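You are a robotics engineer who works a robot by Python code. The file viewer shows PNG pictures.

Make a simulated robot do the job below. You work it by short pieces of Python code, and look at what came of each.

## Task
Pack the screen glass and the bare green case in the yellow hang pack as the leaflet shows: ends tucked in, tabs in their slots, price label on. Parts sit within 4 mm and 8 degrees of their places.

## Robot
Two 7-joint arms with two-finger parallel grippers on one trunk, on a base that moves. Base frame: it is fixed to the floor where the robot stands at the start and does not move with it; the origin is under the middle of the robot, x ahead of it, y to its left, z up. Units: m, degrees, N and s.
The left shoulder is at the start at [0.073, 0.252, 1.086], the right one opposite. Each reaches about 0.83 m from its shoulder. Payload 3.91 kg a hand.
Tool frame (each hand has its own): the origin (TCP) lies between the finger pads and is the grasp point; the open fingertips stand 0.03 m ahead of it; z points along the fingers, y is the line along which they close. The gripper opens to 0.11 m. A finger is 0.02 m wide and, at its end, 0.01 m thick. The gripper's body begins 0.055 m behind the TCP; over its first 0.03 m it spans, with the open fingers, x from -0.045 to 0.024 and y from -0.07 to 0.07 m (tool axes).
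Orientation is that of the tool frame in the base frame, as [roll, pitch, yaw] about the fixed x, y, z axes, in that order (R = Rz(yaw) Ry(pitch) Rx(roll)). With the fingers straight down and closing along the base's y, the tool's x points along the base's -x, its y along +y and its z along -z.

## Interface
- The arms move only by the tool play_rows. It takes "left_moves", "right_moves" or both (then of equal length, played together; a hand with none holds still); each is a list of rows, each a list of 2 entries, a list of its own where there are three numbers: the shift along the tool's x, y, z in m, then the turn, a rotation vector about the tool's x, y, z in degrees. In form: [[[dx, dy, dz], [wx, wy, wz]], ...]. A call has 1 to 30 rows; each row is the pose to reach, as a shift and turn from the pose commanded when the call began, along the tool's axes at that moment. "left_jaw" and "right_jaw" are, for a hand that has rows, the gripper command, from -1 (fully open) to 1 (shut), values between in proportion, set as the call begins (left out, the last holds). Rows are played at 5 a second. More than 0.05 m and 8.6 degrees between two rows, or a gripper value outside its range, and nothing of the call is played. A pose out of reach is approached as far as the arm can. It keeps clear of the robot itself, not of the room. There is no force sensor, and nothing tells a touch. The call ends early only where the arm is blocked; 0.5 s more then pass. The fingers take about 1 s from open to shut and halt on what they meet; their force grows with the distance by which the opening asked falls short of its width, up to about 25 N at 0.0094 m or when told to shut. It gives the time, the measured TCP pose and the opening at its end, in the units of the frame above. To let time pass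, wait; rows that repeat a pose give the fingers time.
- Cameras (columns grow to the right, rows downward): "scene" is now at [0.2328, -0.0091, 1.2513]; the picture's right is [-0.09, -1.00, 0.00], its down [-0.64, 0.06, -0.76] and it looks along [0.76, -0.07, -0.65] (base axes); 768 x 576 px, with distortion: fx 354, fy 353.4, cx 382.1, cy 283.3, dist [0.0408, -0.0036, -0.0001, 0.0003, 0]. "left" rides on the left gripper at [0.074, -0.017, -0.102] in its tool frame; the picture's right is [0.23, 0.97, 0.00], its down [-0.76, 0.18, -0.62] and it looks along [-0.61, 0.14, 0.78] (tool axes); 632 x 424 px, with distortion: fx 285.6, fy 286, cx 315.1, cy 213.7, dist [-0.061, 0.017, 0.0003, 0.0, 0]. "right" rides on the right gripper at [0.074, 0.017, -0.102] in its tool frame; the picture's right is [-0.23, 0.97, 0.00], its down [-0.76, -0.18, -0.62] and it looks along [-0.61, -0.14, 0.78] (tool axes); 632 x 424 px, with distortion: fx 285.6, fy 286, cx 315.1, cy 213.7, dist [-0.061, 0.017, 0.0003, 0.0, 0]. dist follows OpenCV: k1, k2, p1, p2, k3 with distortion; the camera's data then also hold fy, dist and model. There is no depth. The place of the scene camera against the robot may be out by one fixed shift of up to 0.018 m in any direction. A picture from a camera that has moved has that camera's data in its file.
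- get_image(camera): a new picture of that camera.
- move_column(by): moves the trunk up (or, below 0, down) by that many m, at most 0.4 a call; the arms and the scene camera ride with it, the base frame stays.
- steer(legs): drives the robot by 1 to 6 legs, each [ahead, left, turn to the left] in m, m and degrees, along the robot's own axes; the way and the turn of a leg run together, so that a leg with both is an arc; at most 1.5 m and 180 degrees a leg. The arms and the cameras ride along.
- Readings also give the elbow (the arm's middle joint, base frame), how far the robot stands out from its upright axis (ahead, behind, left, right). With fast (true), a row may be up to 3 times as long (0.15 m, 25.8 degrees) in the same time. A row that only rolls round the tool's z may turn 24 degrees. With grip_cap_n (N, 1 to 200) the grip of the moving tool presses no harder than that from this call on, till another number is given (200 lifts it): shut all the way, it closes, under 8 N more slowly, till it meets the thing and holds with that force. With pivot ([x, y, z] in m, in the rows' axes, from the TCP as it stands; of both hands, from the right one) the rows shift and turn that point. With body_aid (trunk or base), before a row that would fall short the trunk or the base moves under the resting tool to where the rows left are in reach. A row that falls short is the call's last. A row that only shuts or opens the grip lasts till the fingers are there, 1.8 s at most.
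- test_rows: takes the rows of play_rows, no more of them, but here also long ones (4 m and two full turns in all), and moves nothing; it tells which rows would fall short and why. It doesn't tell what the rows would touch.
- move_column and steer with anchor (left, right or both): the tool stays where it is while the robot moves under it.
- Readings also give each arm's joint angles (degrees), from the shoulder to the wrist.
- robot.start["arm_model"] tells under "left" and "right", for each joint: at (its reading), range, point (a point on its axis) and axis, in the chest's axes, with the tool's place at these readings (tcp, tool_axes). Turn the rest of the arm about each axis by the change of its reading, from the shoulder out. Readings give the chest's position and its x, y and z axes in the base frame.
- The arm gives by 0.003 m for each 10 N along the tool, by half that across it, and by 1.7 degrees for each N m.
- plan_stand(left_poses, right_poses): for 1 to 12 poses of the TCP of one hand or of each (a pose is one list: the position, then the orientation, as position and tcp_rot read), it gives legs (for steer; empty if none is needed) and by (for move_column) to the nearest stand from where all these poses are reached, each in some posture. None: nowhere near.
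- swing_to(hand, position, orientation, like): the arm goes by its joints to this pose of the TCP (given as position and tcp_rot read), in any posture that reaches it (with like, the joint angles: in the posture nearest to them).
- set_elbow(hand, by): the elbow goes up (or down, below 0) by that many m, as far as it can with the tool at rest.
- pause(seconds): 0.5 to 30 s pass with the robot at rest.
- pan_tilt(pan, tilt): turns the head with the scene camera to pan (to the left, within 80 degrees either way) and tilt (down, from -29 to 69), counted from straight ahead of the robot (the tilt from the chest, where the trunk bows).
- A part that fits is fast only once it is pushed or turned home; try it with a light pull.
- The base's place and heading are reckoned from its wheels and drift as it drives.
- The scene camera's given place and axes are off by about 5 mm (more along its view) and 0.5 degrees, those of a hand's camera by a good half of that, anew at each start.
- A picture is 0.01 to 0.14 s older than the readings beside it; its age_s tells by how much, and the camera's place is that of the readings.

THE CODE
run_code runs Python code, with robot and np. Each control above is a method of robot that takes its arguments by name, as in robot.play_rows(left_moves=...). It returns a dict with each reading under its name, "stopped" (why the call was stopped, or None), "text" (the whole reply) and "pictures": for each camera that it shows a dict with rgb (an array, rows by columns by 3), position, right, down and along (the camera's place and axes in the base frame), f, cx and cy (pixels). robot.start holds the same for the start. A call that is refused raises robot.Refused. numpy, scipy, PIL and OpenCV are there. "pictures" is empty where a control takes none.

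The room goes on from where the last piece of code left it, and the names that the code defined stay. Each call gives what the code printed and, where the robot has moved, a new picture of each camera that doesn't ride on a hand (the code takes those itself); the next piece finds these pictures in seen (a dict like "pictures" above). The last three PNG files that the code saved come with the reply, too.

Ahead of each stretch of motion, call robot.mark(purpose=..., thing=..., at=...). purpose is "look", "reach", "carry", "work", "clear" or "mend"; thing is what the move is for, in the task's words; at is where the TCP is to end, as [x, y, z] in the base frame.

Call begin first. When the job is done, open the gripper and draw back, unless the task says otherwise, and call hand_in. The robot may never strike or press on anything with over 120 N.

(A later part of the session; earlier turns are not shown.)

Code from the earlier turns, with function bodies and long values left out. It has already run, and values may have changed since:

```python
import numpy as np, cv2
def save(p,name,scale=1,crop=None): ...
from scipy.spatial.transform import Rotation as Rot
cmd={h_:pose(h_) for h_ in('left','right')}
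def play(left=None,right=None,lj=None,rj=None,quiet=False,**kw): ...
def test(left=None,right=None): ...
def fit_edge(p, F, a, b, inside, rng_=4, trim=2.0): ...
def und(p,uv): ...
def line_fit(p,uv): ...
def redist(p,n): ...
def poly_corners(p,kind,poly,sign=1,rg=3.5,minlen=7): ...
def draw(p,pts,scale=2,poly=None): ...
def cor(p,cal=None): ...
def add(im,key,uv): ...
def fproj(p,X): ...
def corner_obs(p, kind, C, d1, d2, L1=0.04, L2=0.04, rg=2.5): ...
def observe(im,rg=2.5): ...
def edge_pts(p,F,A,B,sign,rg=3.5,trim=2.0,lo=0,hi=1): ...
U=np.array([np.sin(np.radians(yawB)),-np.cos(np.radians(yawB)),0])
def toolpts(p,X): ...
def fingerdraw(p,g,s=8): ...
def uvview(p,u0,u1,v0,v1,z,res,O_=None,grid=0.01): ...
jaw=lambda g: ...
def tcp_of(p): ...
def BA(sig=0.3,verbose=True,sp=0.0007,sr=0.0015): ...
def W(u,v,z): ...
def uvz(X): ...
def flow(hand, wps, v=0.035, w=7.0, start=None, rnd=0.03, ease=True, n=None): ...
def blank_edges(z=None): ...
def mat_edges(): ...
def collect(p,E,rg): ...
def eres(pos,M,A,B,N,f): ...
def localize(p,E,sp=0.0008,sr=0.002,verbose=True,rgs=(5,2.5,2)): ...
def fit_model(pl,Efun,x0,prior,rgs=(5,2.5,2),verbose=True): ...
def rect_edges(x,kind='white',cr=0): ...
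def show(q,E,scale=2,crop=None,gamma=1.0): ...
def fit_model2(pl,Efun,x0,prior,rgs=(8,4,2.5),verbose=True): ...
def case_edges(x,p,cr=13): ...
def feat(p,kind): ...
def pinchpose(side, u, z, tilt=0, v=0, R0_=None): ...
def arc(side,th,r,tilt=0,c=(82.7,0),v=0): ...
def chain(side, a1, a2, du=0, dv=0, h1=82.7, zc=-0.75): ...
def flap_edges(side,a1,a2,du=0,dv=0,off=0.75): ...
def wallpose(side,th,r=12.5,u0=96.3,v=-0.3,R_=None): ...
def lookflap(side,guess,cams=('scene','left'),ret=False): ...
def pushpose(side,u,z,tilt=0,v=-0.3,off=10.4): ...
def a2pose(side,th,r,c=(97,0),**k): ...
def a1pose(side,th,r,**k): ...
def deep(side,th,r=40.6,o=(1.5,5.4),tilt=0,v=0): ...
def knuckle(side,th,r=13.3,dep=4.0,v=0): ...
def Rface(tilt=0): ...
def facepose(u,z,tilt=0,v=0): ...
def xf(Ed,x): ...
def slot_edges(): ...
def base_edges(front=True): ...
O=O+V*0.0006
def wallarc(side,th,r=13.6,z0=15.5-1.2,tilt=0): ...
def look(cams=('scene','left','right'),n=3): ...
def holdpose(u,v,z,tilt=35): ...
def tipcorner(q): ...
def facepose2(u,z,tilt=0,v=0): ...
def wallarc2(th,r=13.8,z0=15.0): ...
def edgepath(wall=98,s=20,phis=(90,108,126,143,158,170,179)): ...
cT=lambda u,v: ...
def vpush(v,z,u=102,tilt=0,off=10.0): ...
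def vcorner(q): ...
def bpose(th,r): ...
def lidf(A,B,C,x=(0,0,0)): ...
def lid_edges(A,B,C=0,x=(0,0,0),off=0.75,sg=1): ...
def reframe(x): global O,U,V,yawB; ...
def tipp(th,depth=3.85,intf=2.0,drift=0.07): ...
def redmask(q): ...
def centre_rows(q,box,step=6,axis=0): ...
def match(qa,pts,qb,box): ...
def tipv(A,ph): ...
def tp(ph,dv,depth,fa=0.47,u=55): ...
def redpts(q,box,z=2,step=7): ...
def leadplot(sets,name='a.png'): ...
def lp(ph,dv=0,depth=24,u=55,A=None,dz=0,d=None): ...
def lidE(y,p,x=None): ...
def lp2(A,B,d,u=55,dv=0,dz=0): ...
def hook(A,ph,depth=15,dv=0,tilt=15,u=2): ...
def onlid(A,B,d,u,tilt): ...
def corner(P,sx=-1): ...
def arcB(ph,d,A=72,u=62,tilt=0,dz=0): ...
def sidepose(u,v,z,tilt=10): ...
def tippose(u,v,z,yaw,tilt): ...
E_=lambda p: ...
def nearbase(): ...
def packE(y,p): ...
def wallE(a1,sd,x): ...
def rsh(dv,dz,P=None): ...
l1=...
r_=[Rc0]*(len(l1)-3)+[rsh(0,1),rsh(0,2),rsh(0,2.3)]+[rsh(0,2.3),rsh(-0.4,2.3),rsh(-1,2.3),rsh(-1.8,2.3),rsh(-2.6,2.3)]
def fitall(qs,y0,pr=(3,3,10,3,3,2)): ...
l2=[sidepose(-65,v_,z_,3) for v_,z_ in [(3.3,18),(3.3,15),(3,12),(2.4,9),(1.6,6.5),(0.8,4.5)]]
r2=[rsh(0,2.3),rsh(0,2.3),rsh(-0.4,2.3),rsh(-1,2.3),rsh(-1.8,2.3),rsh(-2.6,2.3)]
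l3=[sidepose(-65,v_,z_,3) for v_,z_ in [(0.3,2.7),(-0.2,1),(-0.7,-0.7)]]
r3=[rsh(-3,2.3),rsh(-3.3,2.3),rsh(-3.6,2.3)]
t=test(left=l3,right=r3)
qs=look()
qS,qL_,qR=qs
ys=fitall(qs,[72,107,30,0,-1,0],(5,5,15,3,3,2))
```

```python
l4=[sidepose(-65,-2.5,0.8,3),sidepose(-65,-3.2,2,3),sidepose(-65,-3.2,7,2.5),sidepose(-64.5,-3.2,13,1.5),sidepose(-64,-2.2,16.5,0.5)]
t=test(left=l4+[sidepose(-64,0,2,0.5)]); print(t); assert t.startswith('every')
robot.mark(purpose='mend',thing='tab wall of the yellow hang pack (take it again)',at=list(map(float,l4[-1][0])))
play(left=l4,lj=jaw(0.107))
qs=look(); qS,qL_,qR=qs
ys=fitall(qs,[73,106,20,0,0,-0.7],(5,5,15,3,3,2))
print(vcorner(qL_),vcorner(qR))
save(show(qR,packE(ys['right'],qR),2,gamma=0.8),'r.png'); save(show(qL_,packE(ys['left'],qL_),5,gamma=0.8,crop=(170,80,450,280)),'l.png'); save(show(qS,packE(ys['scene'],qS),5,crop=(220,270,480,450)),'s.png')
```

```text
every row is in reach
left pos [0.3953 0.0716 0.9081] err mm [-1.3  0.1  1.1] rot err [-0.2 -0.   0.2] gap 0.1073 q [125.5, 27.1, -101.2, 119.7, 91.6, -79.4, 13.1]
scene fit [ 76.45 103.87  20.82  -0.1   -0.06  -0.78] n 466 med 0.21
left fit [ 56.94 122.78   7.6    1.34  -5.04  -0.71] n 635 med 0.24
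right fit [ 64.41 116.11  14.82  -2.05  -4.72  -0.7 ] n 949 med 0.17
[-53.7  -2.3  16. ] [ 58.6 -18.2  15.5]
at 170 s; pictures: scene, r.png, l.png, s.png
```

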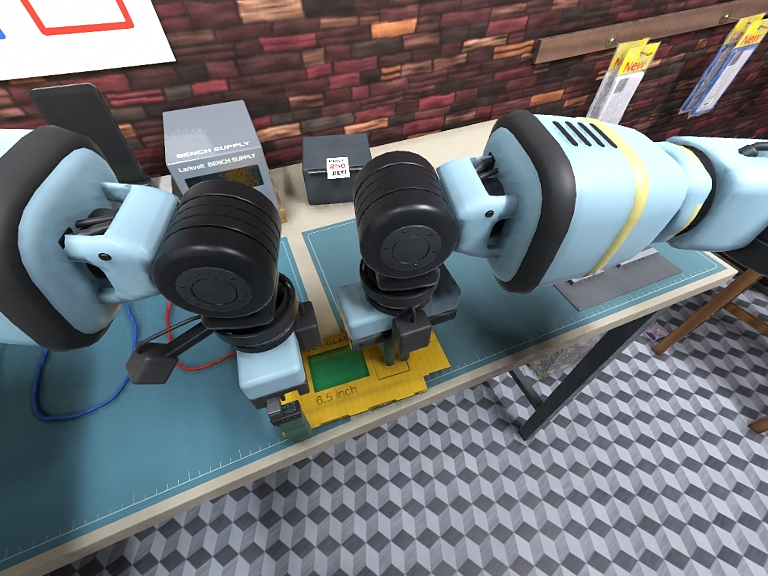

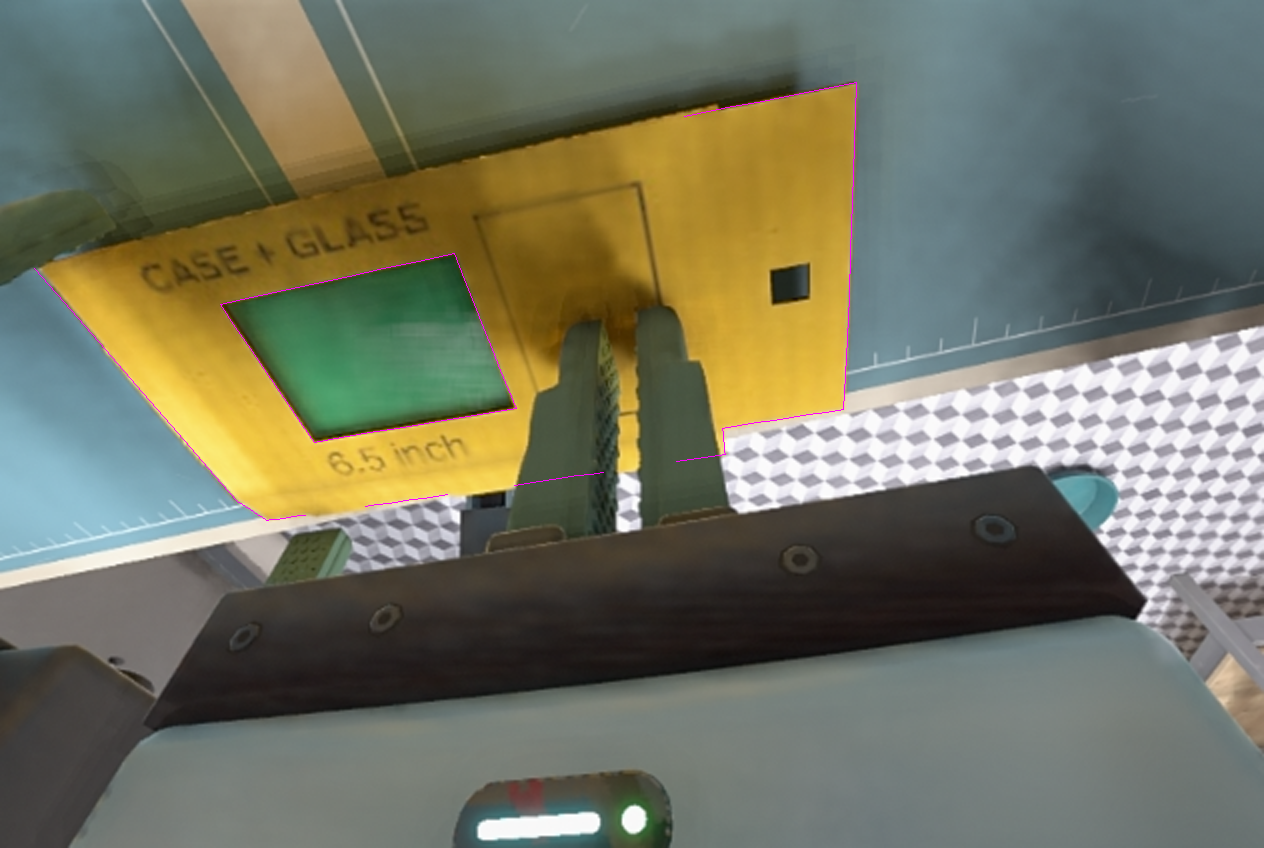

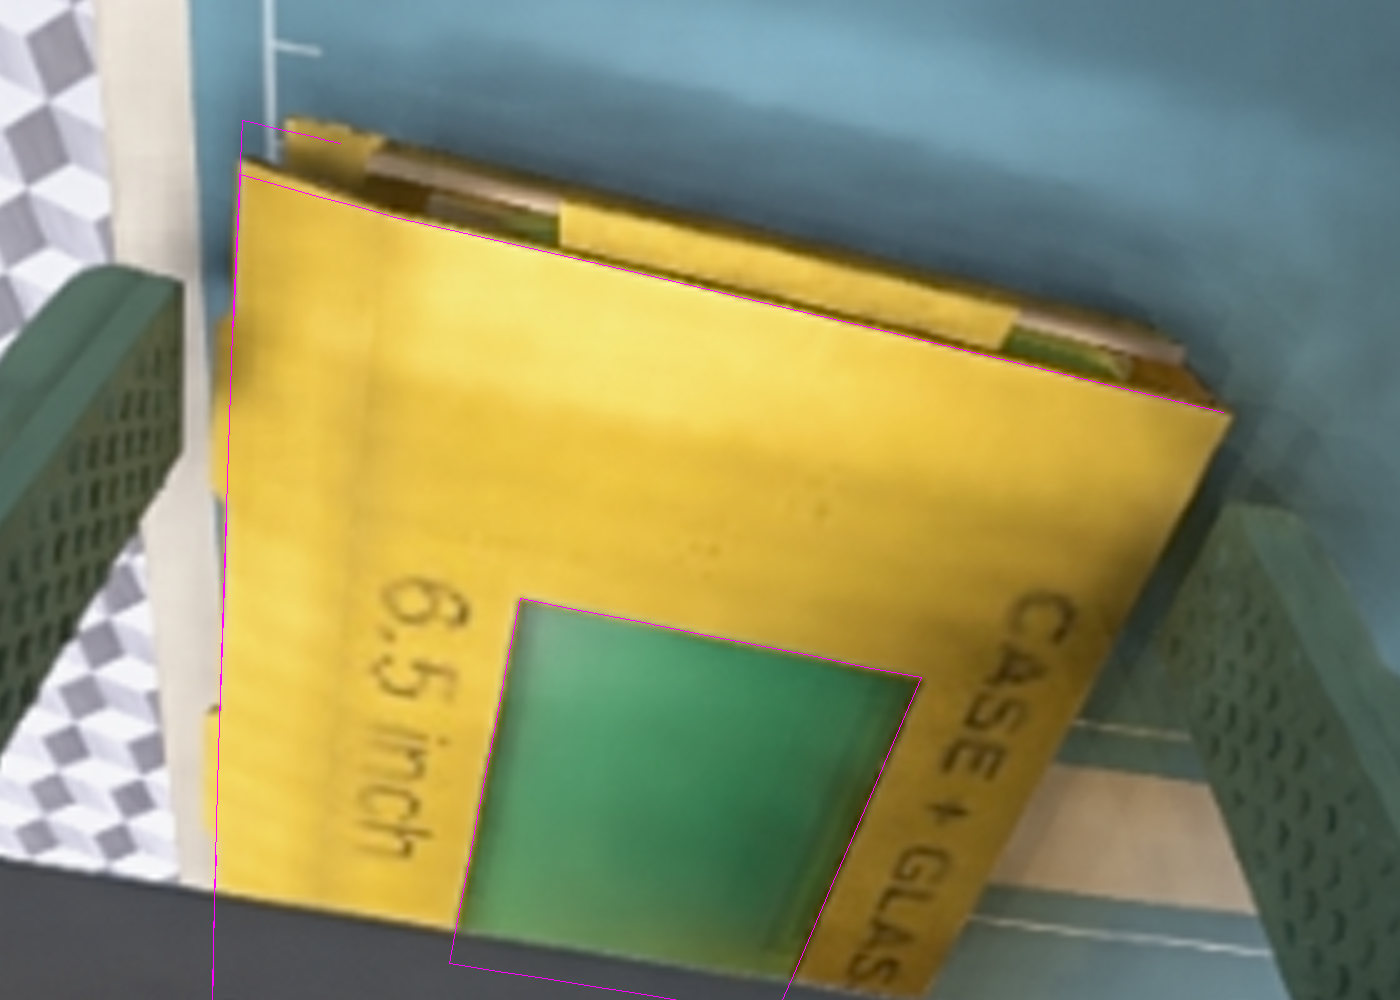

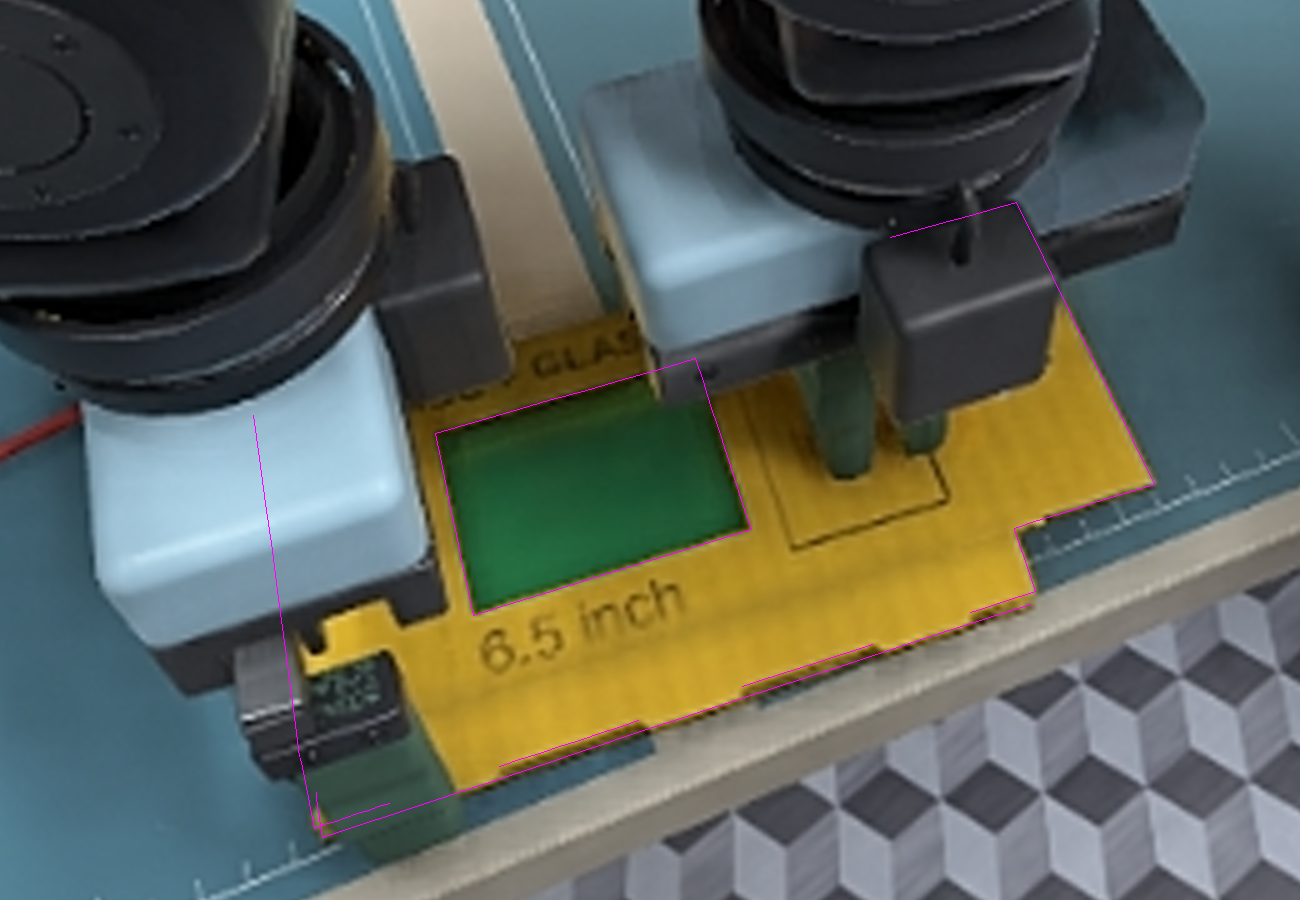

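```python
reframe(ys['scene'][3:]); 
l5=[sidepose(-64,v_,z_,0.5) for v_,z_ in [(-2.0,16.5),(-1.3,16),(-1.2,14),(-1.4,12),(-1.6,10.5)]]
print(corner(cmd['left']),corner(l5[0]))
l6=[sidepose(-64,v_,z_,0.5) for v_,z_ in [(-1.6,10.3),(-1.6,9.5),(-1.5,8),(-1.2,6.3),(-0.8,4.7),(-0.4,3.4),(0,2.7),(0,2.7)]]
Rc0=cmd['right']
r6=[rsh(d_,0) for d_ in (0,0,-0.3,-0.9,-1.6,-2.4,-3,-3)]
t=test(left=l5+l6,right=[Rc0]*5+r6); print(t); assert t.startswith('every')
robot.mark(purpose='work',thing='tab wall of the yellow hang pack (fold down, tabs into their slots)',at=list(map(float,l6[-1][0])))
play(left=l5,lj=jaw(0.100))
play(left=l6,right=r6,lj=1)
qs=look(); qS,qL_,qR=qs
ys=fitall(qs,[85,94,60,0,0,0],(5,5,15,3,3,2))
print(vcorner(qL_),vcorner(qR))
save(show(qR,packE(ys['right'],qR),2,gamma=0.8),'r.png'); save(show(qL_,[],5,gamma=0.8,crop=(170,80,450,280)),'l.png'); save(show(qS,[],5,crop=(220,270,480,450)),'s.png')
```

```text
[-53.9  -2.9  16.6] [-54.   -2.   16.6]
every row is in reach
left pos [0.3969 0.0722 0.9036] err mm [-1.1  0.3  2.6] rot err [-0.3  0.3 -0. ] gap 0.1004 q [125.4, 26.9, -102.3, 119.1, 91.3, -78.4, 11.6]
left pos [0.3971 0.0716 0.9021] err mm [-2.5 -0.6  8.9] rot err [-0.3  0.2  0.3] gap 0.0896 q [125.0, 27.1, -102.2, 118.9, 91.1, -78.3, 11.6]
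right pos [ 0.4113 -0.052   0.907 ] err mm [-0.1 -0.8  0.6] rot err [ 0.  -0.5 -0.1] gap 0.0075 q [114.2, 23.7, -89.4, 114.1, 85.7, -90.6, -102.1]
scene fit [81.99 99.83 22.87 -0.13 -0.93  0.66] n 501 med 0.22
left fit [83.11 97.88 49.64  0.33 -0.9   0.43] n 595 med 0.19
right fit [ 66.8  114.02  51.23  -1.99  -6.99   0.39] n 925 med 0.16
[-54.1  -0.9  10.6] [ 58.4 -21.   15.6]
at 174 s; pictures: scene, r.png, l.png, s.png
```

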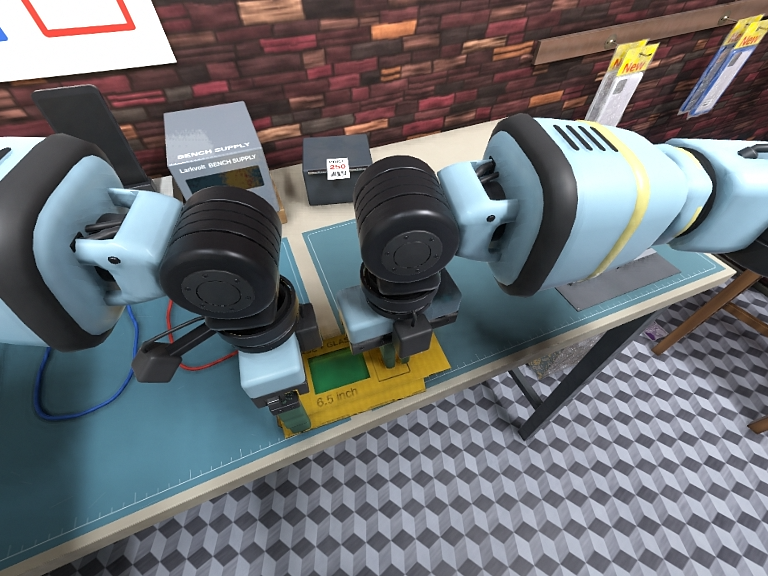

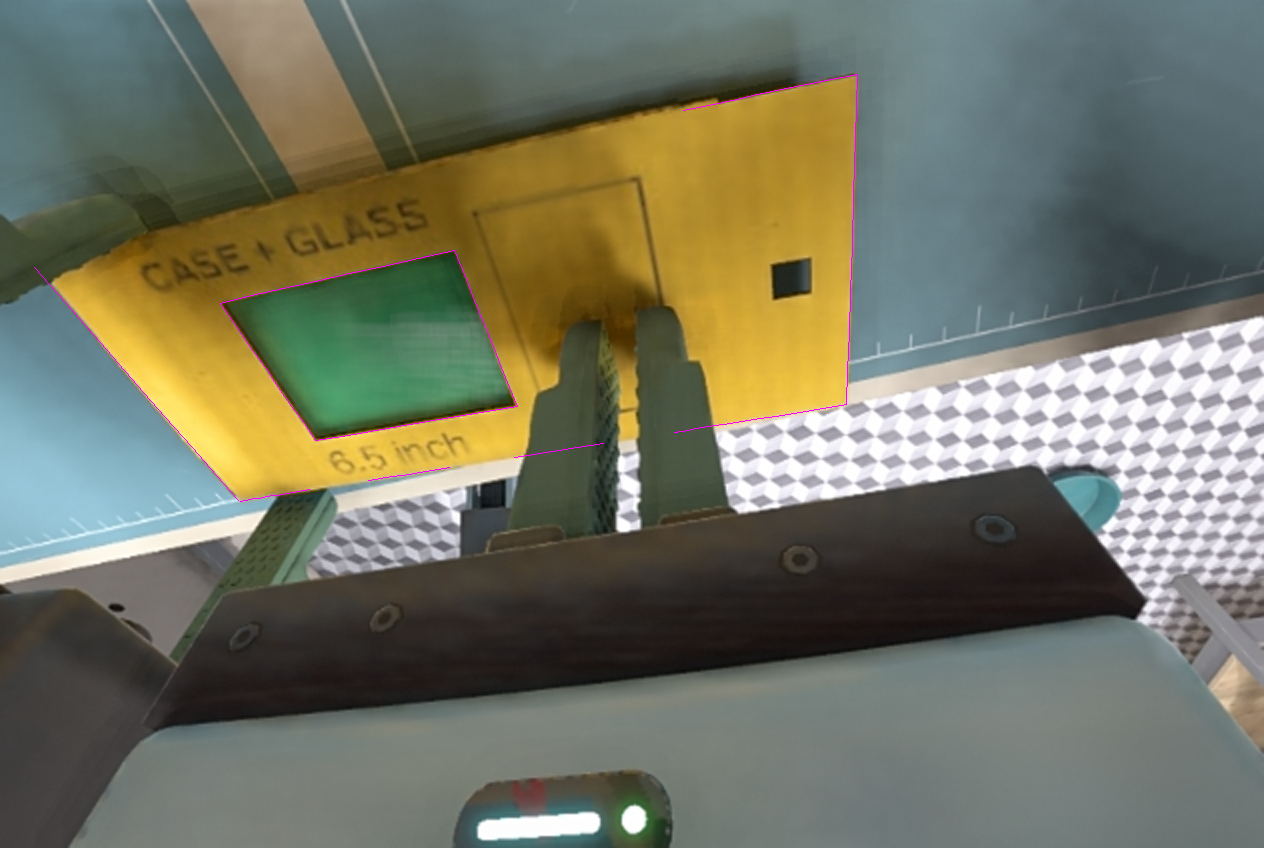

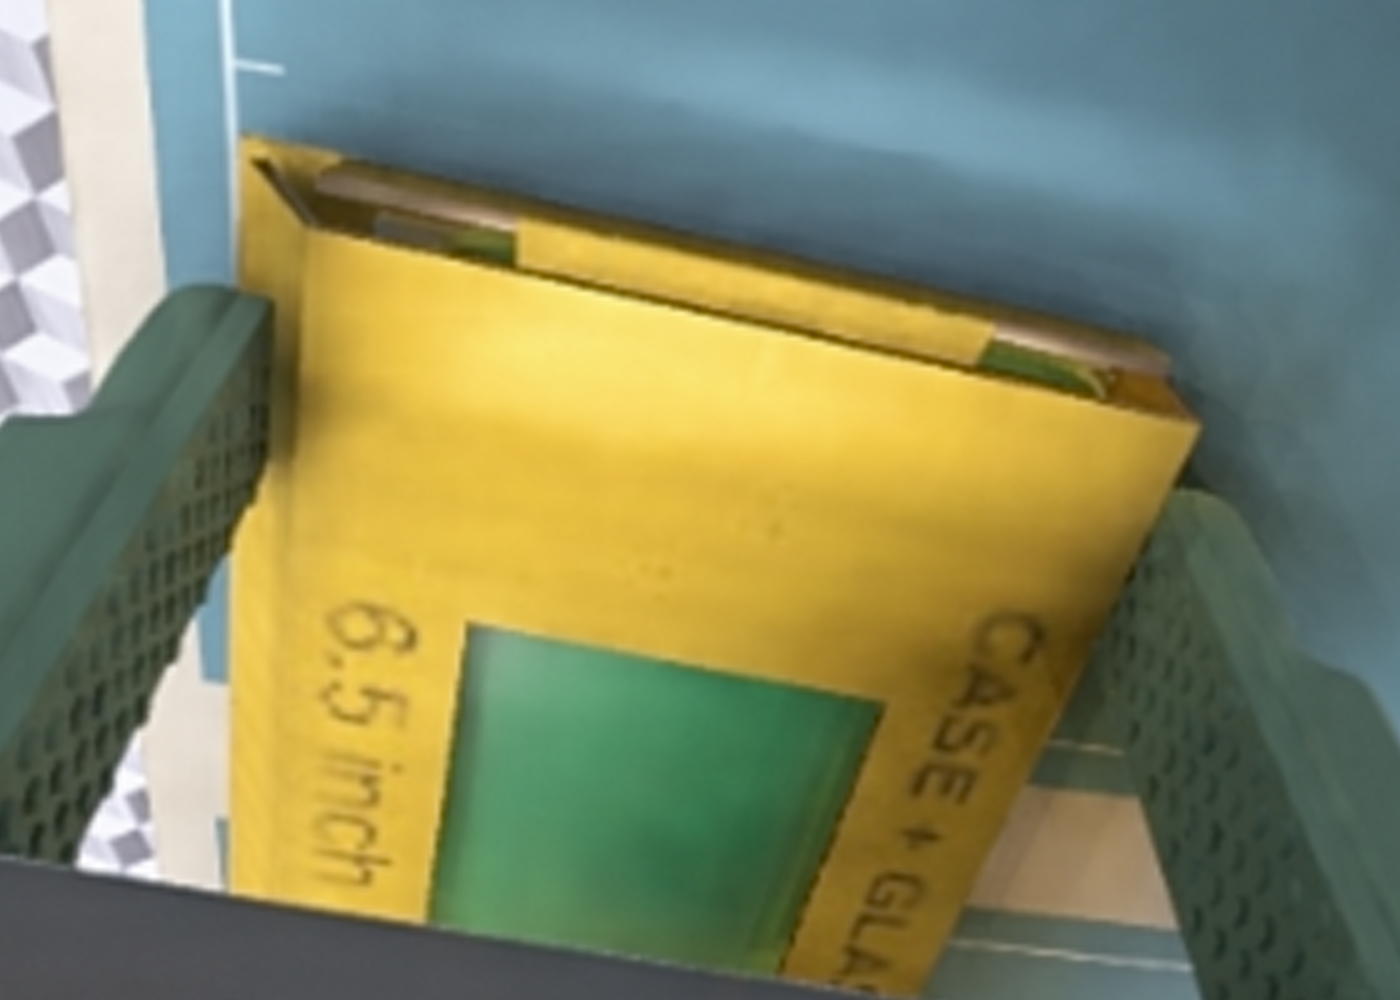

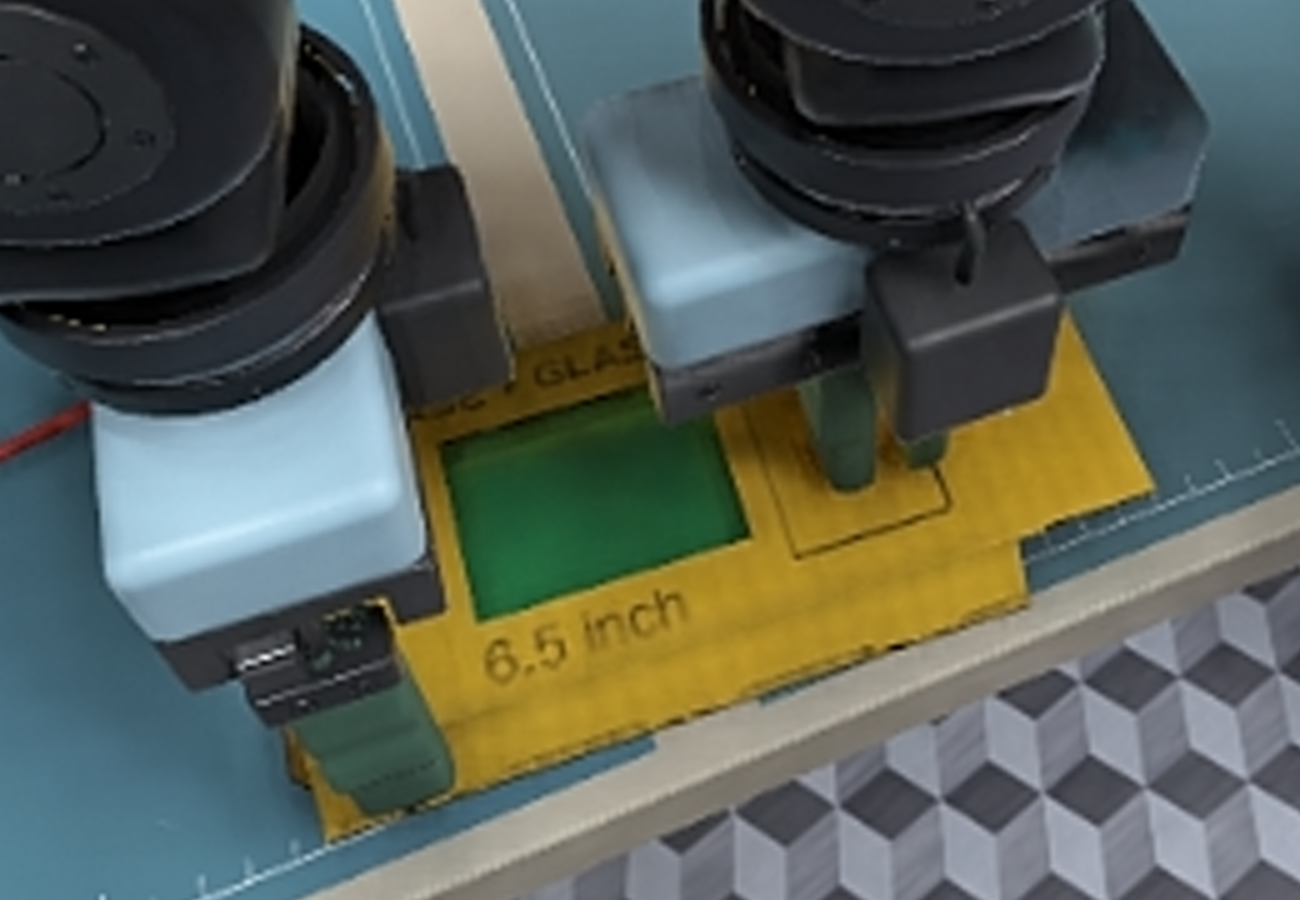

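```python
l7=[sidepose(-64,v_,z_,0.5) for v_,z_ in [(-1,2.7),(-2,2.6),(-2.6,2.4),(-2.6,2.2)]]
t=test(left=l7); assert t.startswith('every')
robot.mark(purpose='work',thing='tab wall of the yellow hang pack (fold down, tabs into their slots)',at=list(map(float,l7[-1][0])))
play(left=l7,lj=jaw(0.0925))
qs=look(); qS,qL_,qR=qs
ys=fitall(qs,[83,97,58,0,-1,0.5],(5,5,15,3,3,2))
print(vcorner(qL_),vcorner(qR))
save(show(qL_,[],8,gamma=0.8,crop=(180,90,340,220)),'l.png'); save(show(qS,[],7,crop=(260,350,460,460)),'s.png')
```

```text
left pos [0.3978 0.0706 0.8961] err mm [ 0.8 -1.1  3.4] rot err [-0.1  0.4 -0.1] gap 0.0957 q [124.4, 26.8, -102.8, 118.9, 90.3, -78.1, 11.6]
scene fit [83.05 98.4  24.6  -0.1   0.35 -0.53] n 449 med 0.14
left fit [83.31 97.78 49.74  0.45  0.07 -0.6 ] n 572 med 0.25
right fit [ 64.83 116.16  50.47  -1.83  -6.7   -0.62] n 931 med 0.16
[-54.2  -1.7   2.7] [ 58.6 -21.5  15.2]
at 175 s; pictures: scene, l.png, s.png
```

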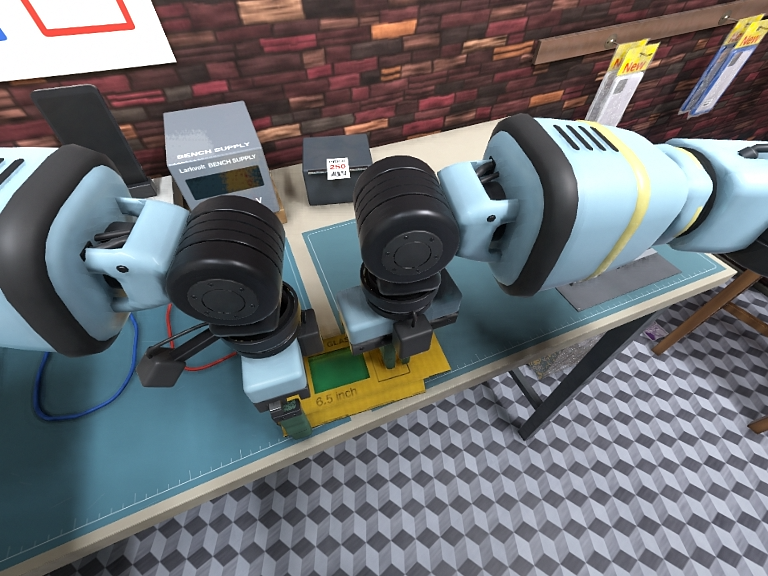

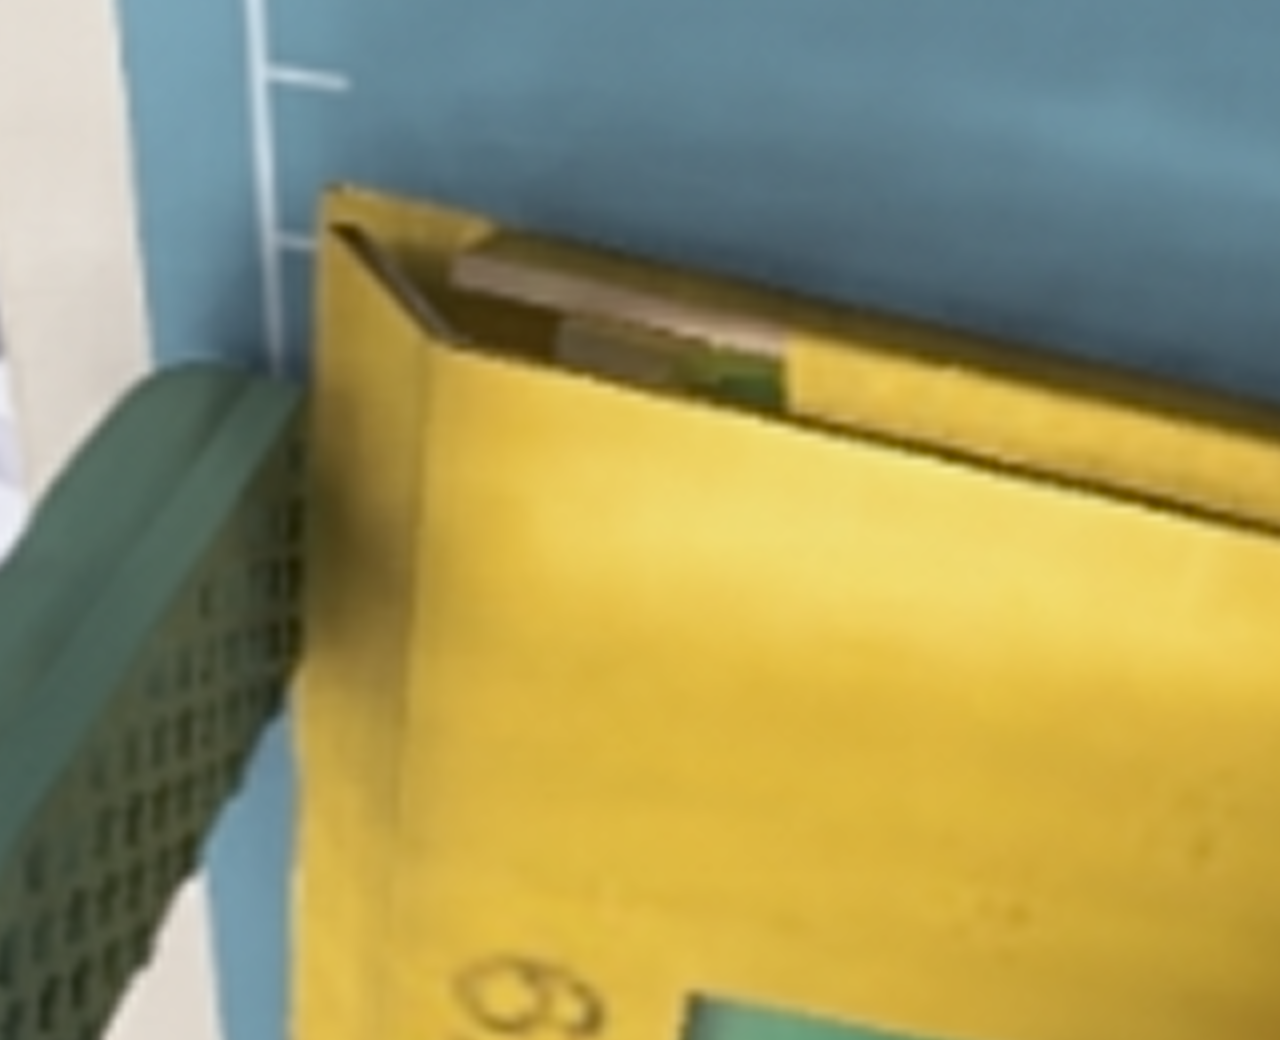

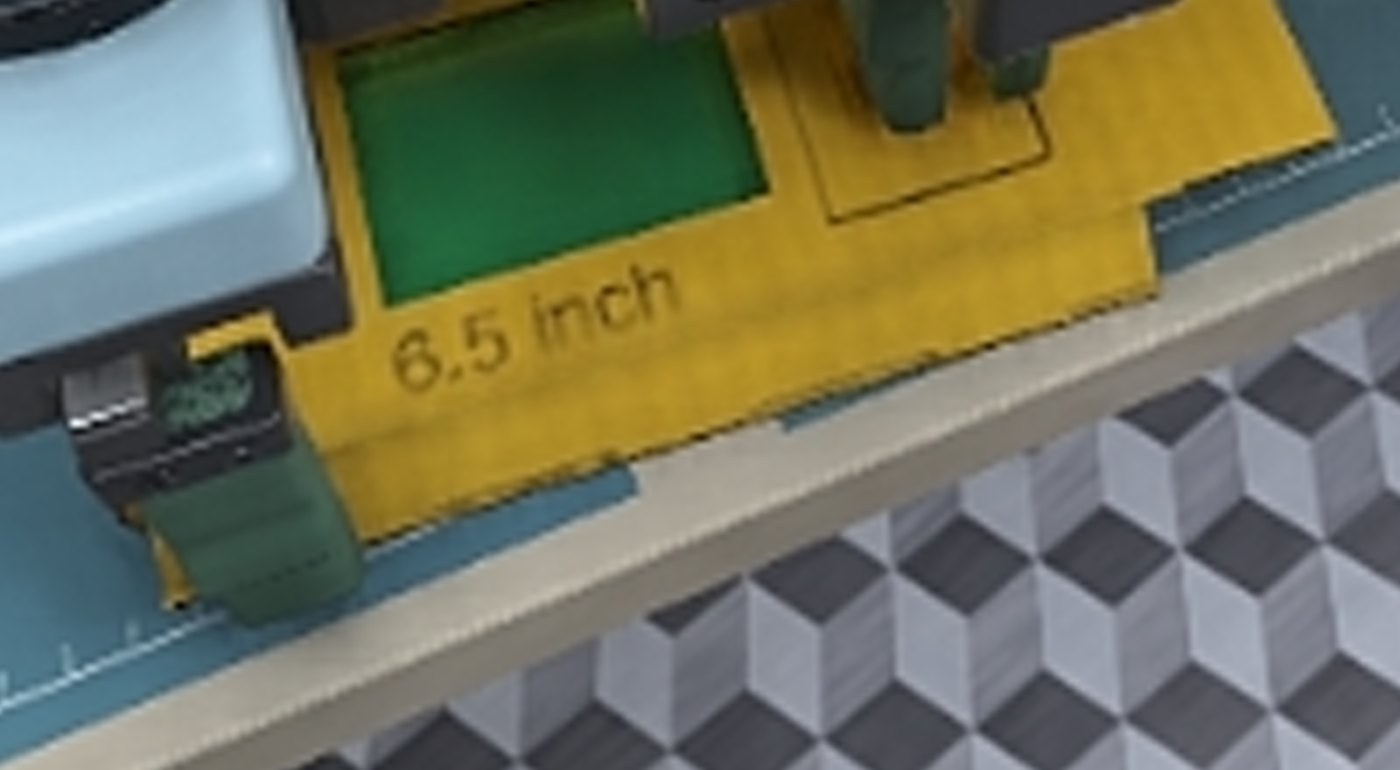

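```python
l8=[sidepose(-64,v_,z_,0.5) for v_,z_ in [(-2.2,3.4),(-1.2,4.5),(-0.2,4.9),(0.6,4.9),(0.9,4.9),(0.9,4.9)]]
Rc0=cmd['right']; print(corner(Rc0))
r8=[rsh(a_,b_) for a_,b_ in [(0,1.2),(-0.4,2.4),(-0.9,3),(-1.3,3.2),(-1.5,3.2),(-1.5,3.2)]]
t=test(left=l8,right=r8); assert t.startswith('every')
robot.mark(purpose='work',thing='tab wall of the yellow hang pack (fold down, tabs into their slots)',at=list(map(float,l8[-1][0])))
play(left=l8,right=r8,lj=1)
qs=look(); qS,qL_,qR=qs
ys=fitall(qs,[87,92,80,0,0,0],(5,5,15,3,3,2))
print(vcorner(qL_),vcorner(qR))
save(show(qL_,[],8,gamma=0.8,crop=(180,90,340,220)),'l.png'); save(show(qS,[],7,crop=(260,350,460,460)),'s.png')
```

```text
[ 59.6 -20.3  15.8]
left pos [0.3991 0.0729 0.896 ] err mm [-1.3  0.6  0.6] rot err [-0.1  0.3 -0.4] gap 0.0869 q [124.4, 26.8, -102.7, 118.6, 90.2, -78.2, 11.1]
right pos [ 0.4106 -0.0506  0.9094] err mm [ 0.7  0.8 -0.2] rot err [ 0.1 -0.2 -0.1] gap 0.008 q [114.3, 23.8, -89.2, 114.4, 86.1, -90.7, -102.1]
scene fit [85.59 94.39 24.78  0.03 -0.7  -0.84] n 494 med 0.13
left fit [92.93 91.8  77.    0.8  -1.1   1.28] n 444 med 0.29
right fit [89.06 90.53 94.59 -3.79 -1.12 -0.76] n 886 med 0.16
[-54.1  -1.4  -0.8] [ 56.8 -21.8  18.1]
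at 176 s; pictures: scene, l.png, s.png
```

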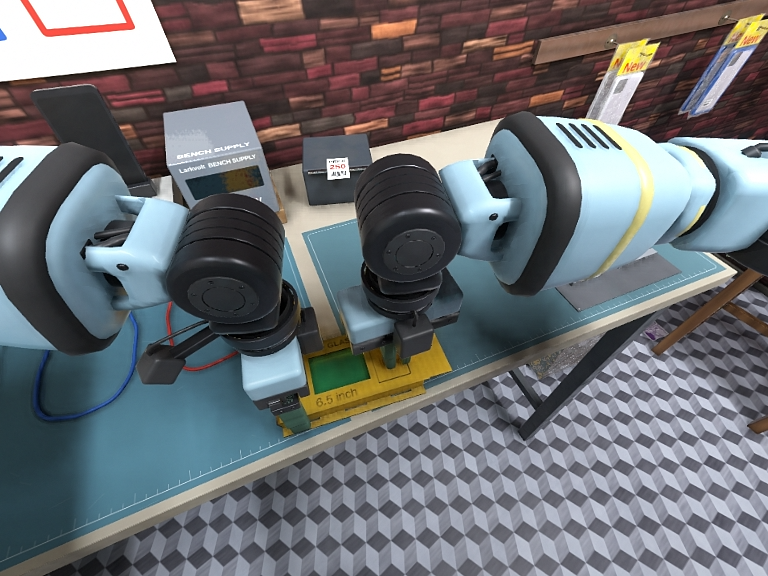

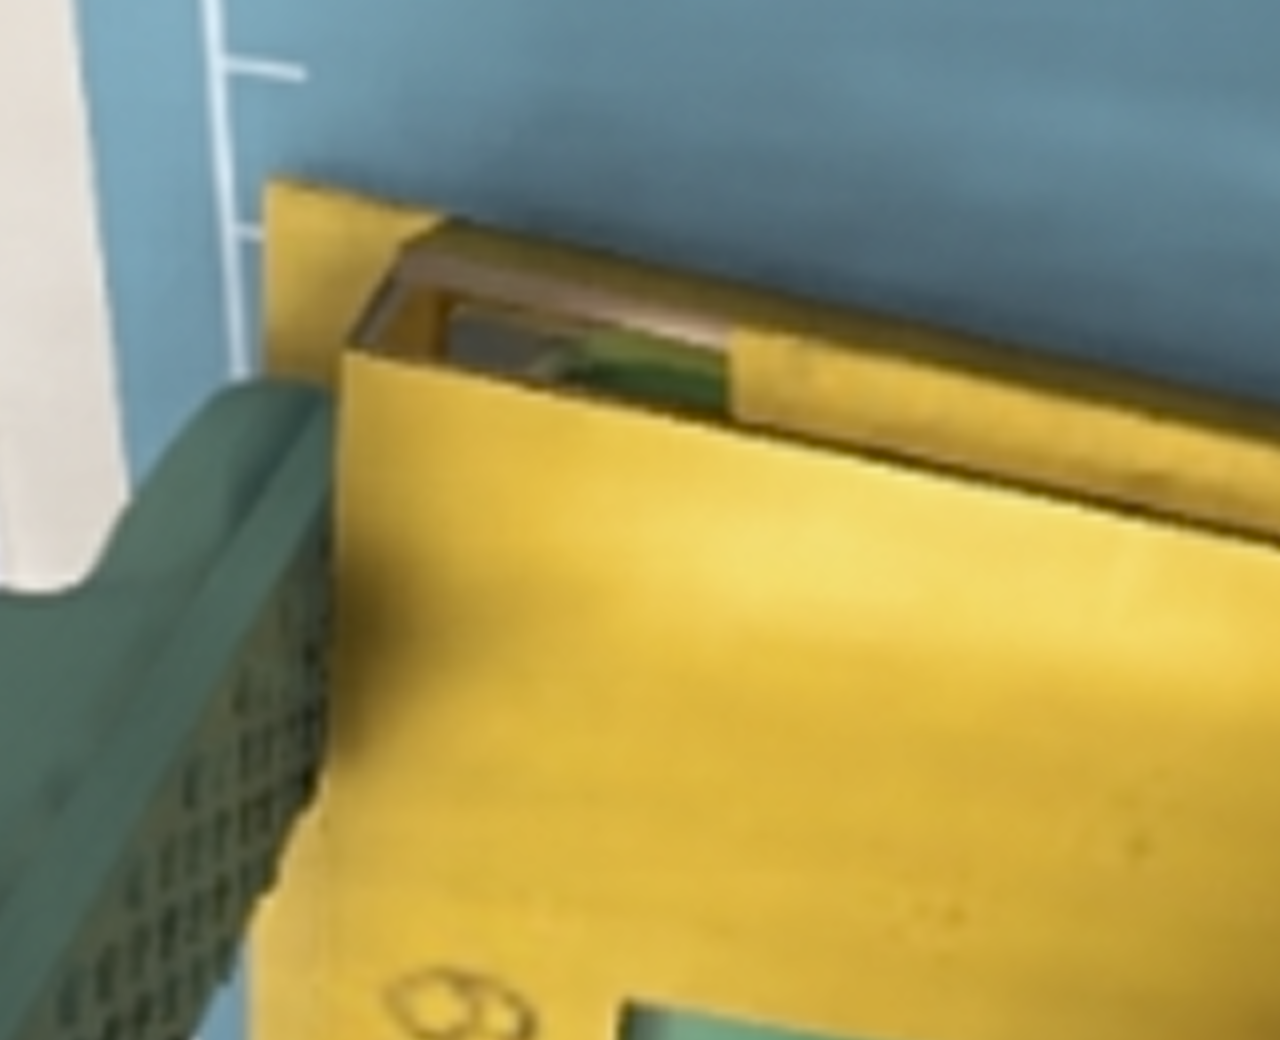

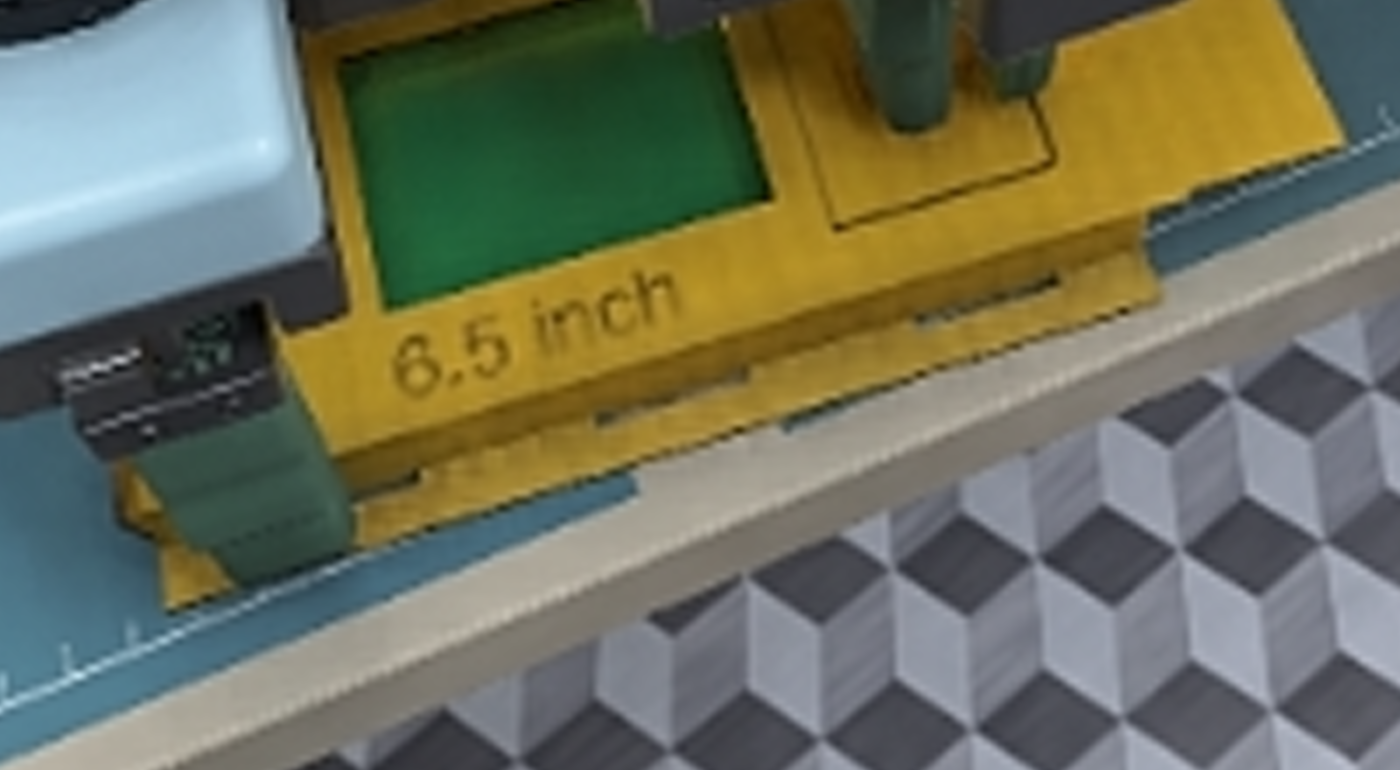

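```python
qbefore=qs
def rollP(P,deg,pv):
    # turn pose P about the U axis through world point pv (positive: near side goes down)
    M=Rot.from_rotvec(U*np.radians(deg)).as_matrix(); return (pv+M@(P[0]-pv),M@P[1])
pv=W(-64,44,O[2]+0.012)
l9=[rollP(sidepose(-64,0.6,z_,0.5),a_,pv) for z_,a_ in [(4.6,0.3),(4.2,0.7),(3.9,1.0),(3.9,1.0)]]
print([uvz(p_[0]+p_[1]@np.array([0,s_*0.044,0.03])) for p_ in l9[-1:] for s_ in (-1,1)])
Rc0=cmd['right']
r9=[rsh(0,b_) for b_ in (-2,-4.5,-6.5,-6.5)]
t=test(left=l9,right=r9); assert t.startswith('every')
robot.mark(purpose='work',thing='tabs of the yellow hang pack (press into their slots)',at=list(map(float,r9[-1][0])))
play(left=l9,right=r9)
qs=look(n=6); qS,qL_,qR=qs
ys=fitall(qs,[88,92,90,0,-0.7,-0.8],(3,3,3,3,3,2))
print(vcorner(qL_),vcorner(qR))
save(show(qL_,[],8,gamma=0.8,crop=(180,90,340,220)),'l.png'); save(np.vstack([show(q_,[],9,crop=(280,370,440,445)) for q_ in (qbefore[0],qS)]),'s.png')
```

```text
[array([-64. , -43.2,   1.1]), array([-64. ,  44.8,   2.7])]
left pos [0.3983 0.0728 0.8935] err mm [-1.5  0.6 -0.1] rot err [-0.2  0.3 -0.1] gap 0.0869 q [124.4, 26.8, -102.9, 119.2, 89.0, -78.0, 12.0]
right pos [ 0.4106 -0.0527  0.9073] err mm [ 0.7 -1.3  4.2] rot err [ 0.  -0.1 -0.1] gap 0.0079 q [114.1, 23.8, -89.3, 114.3, 85.9, -90.7, -102.1]
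scene fit [ 87.18  93.11 112.48  -0.29  -0.83  -0.73] n 386 med 0.09
left code16:25: RuntimeWarning: invalid value encountered in divide
  side=np.cross([0,0,1],B-A); side=side/np.linalg.norm(side)*0.002*sign
fit [92.08 92.11 93.27  0.44 -0.78  0.88] n 453 med 0.31
right fit [ 59.39 121.08  93.2   -1.59 -10.86  -0.63] n 887 med 0.14
[-54.4  -0.9  -0.4] [ 59.1 -23.2  14.8]
at 177 s; pictures: scene, l.png, s.png
```

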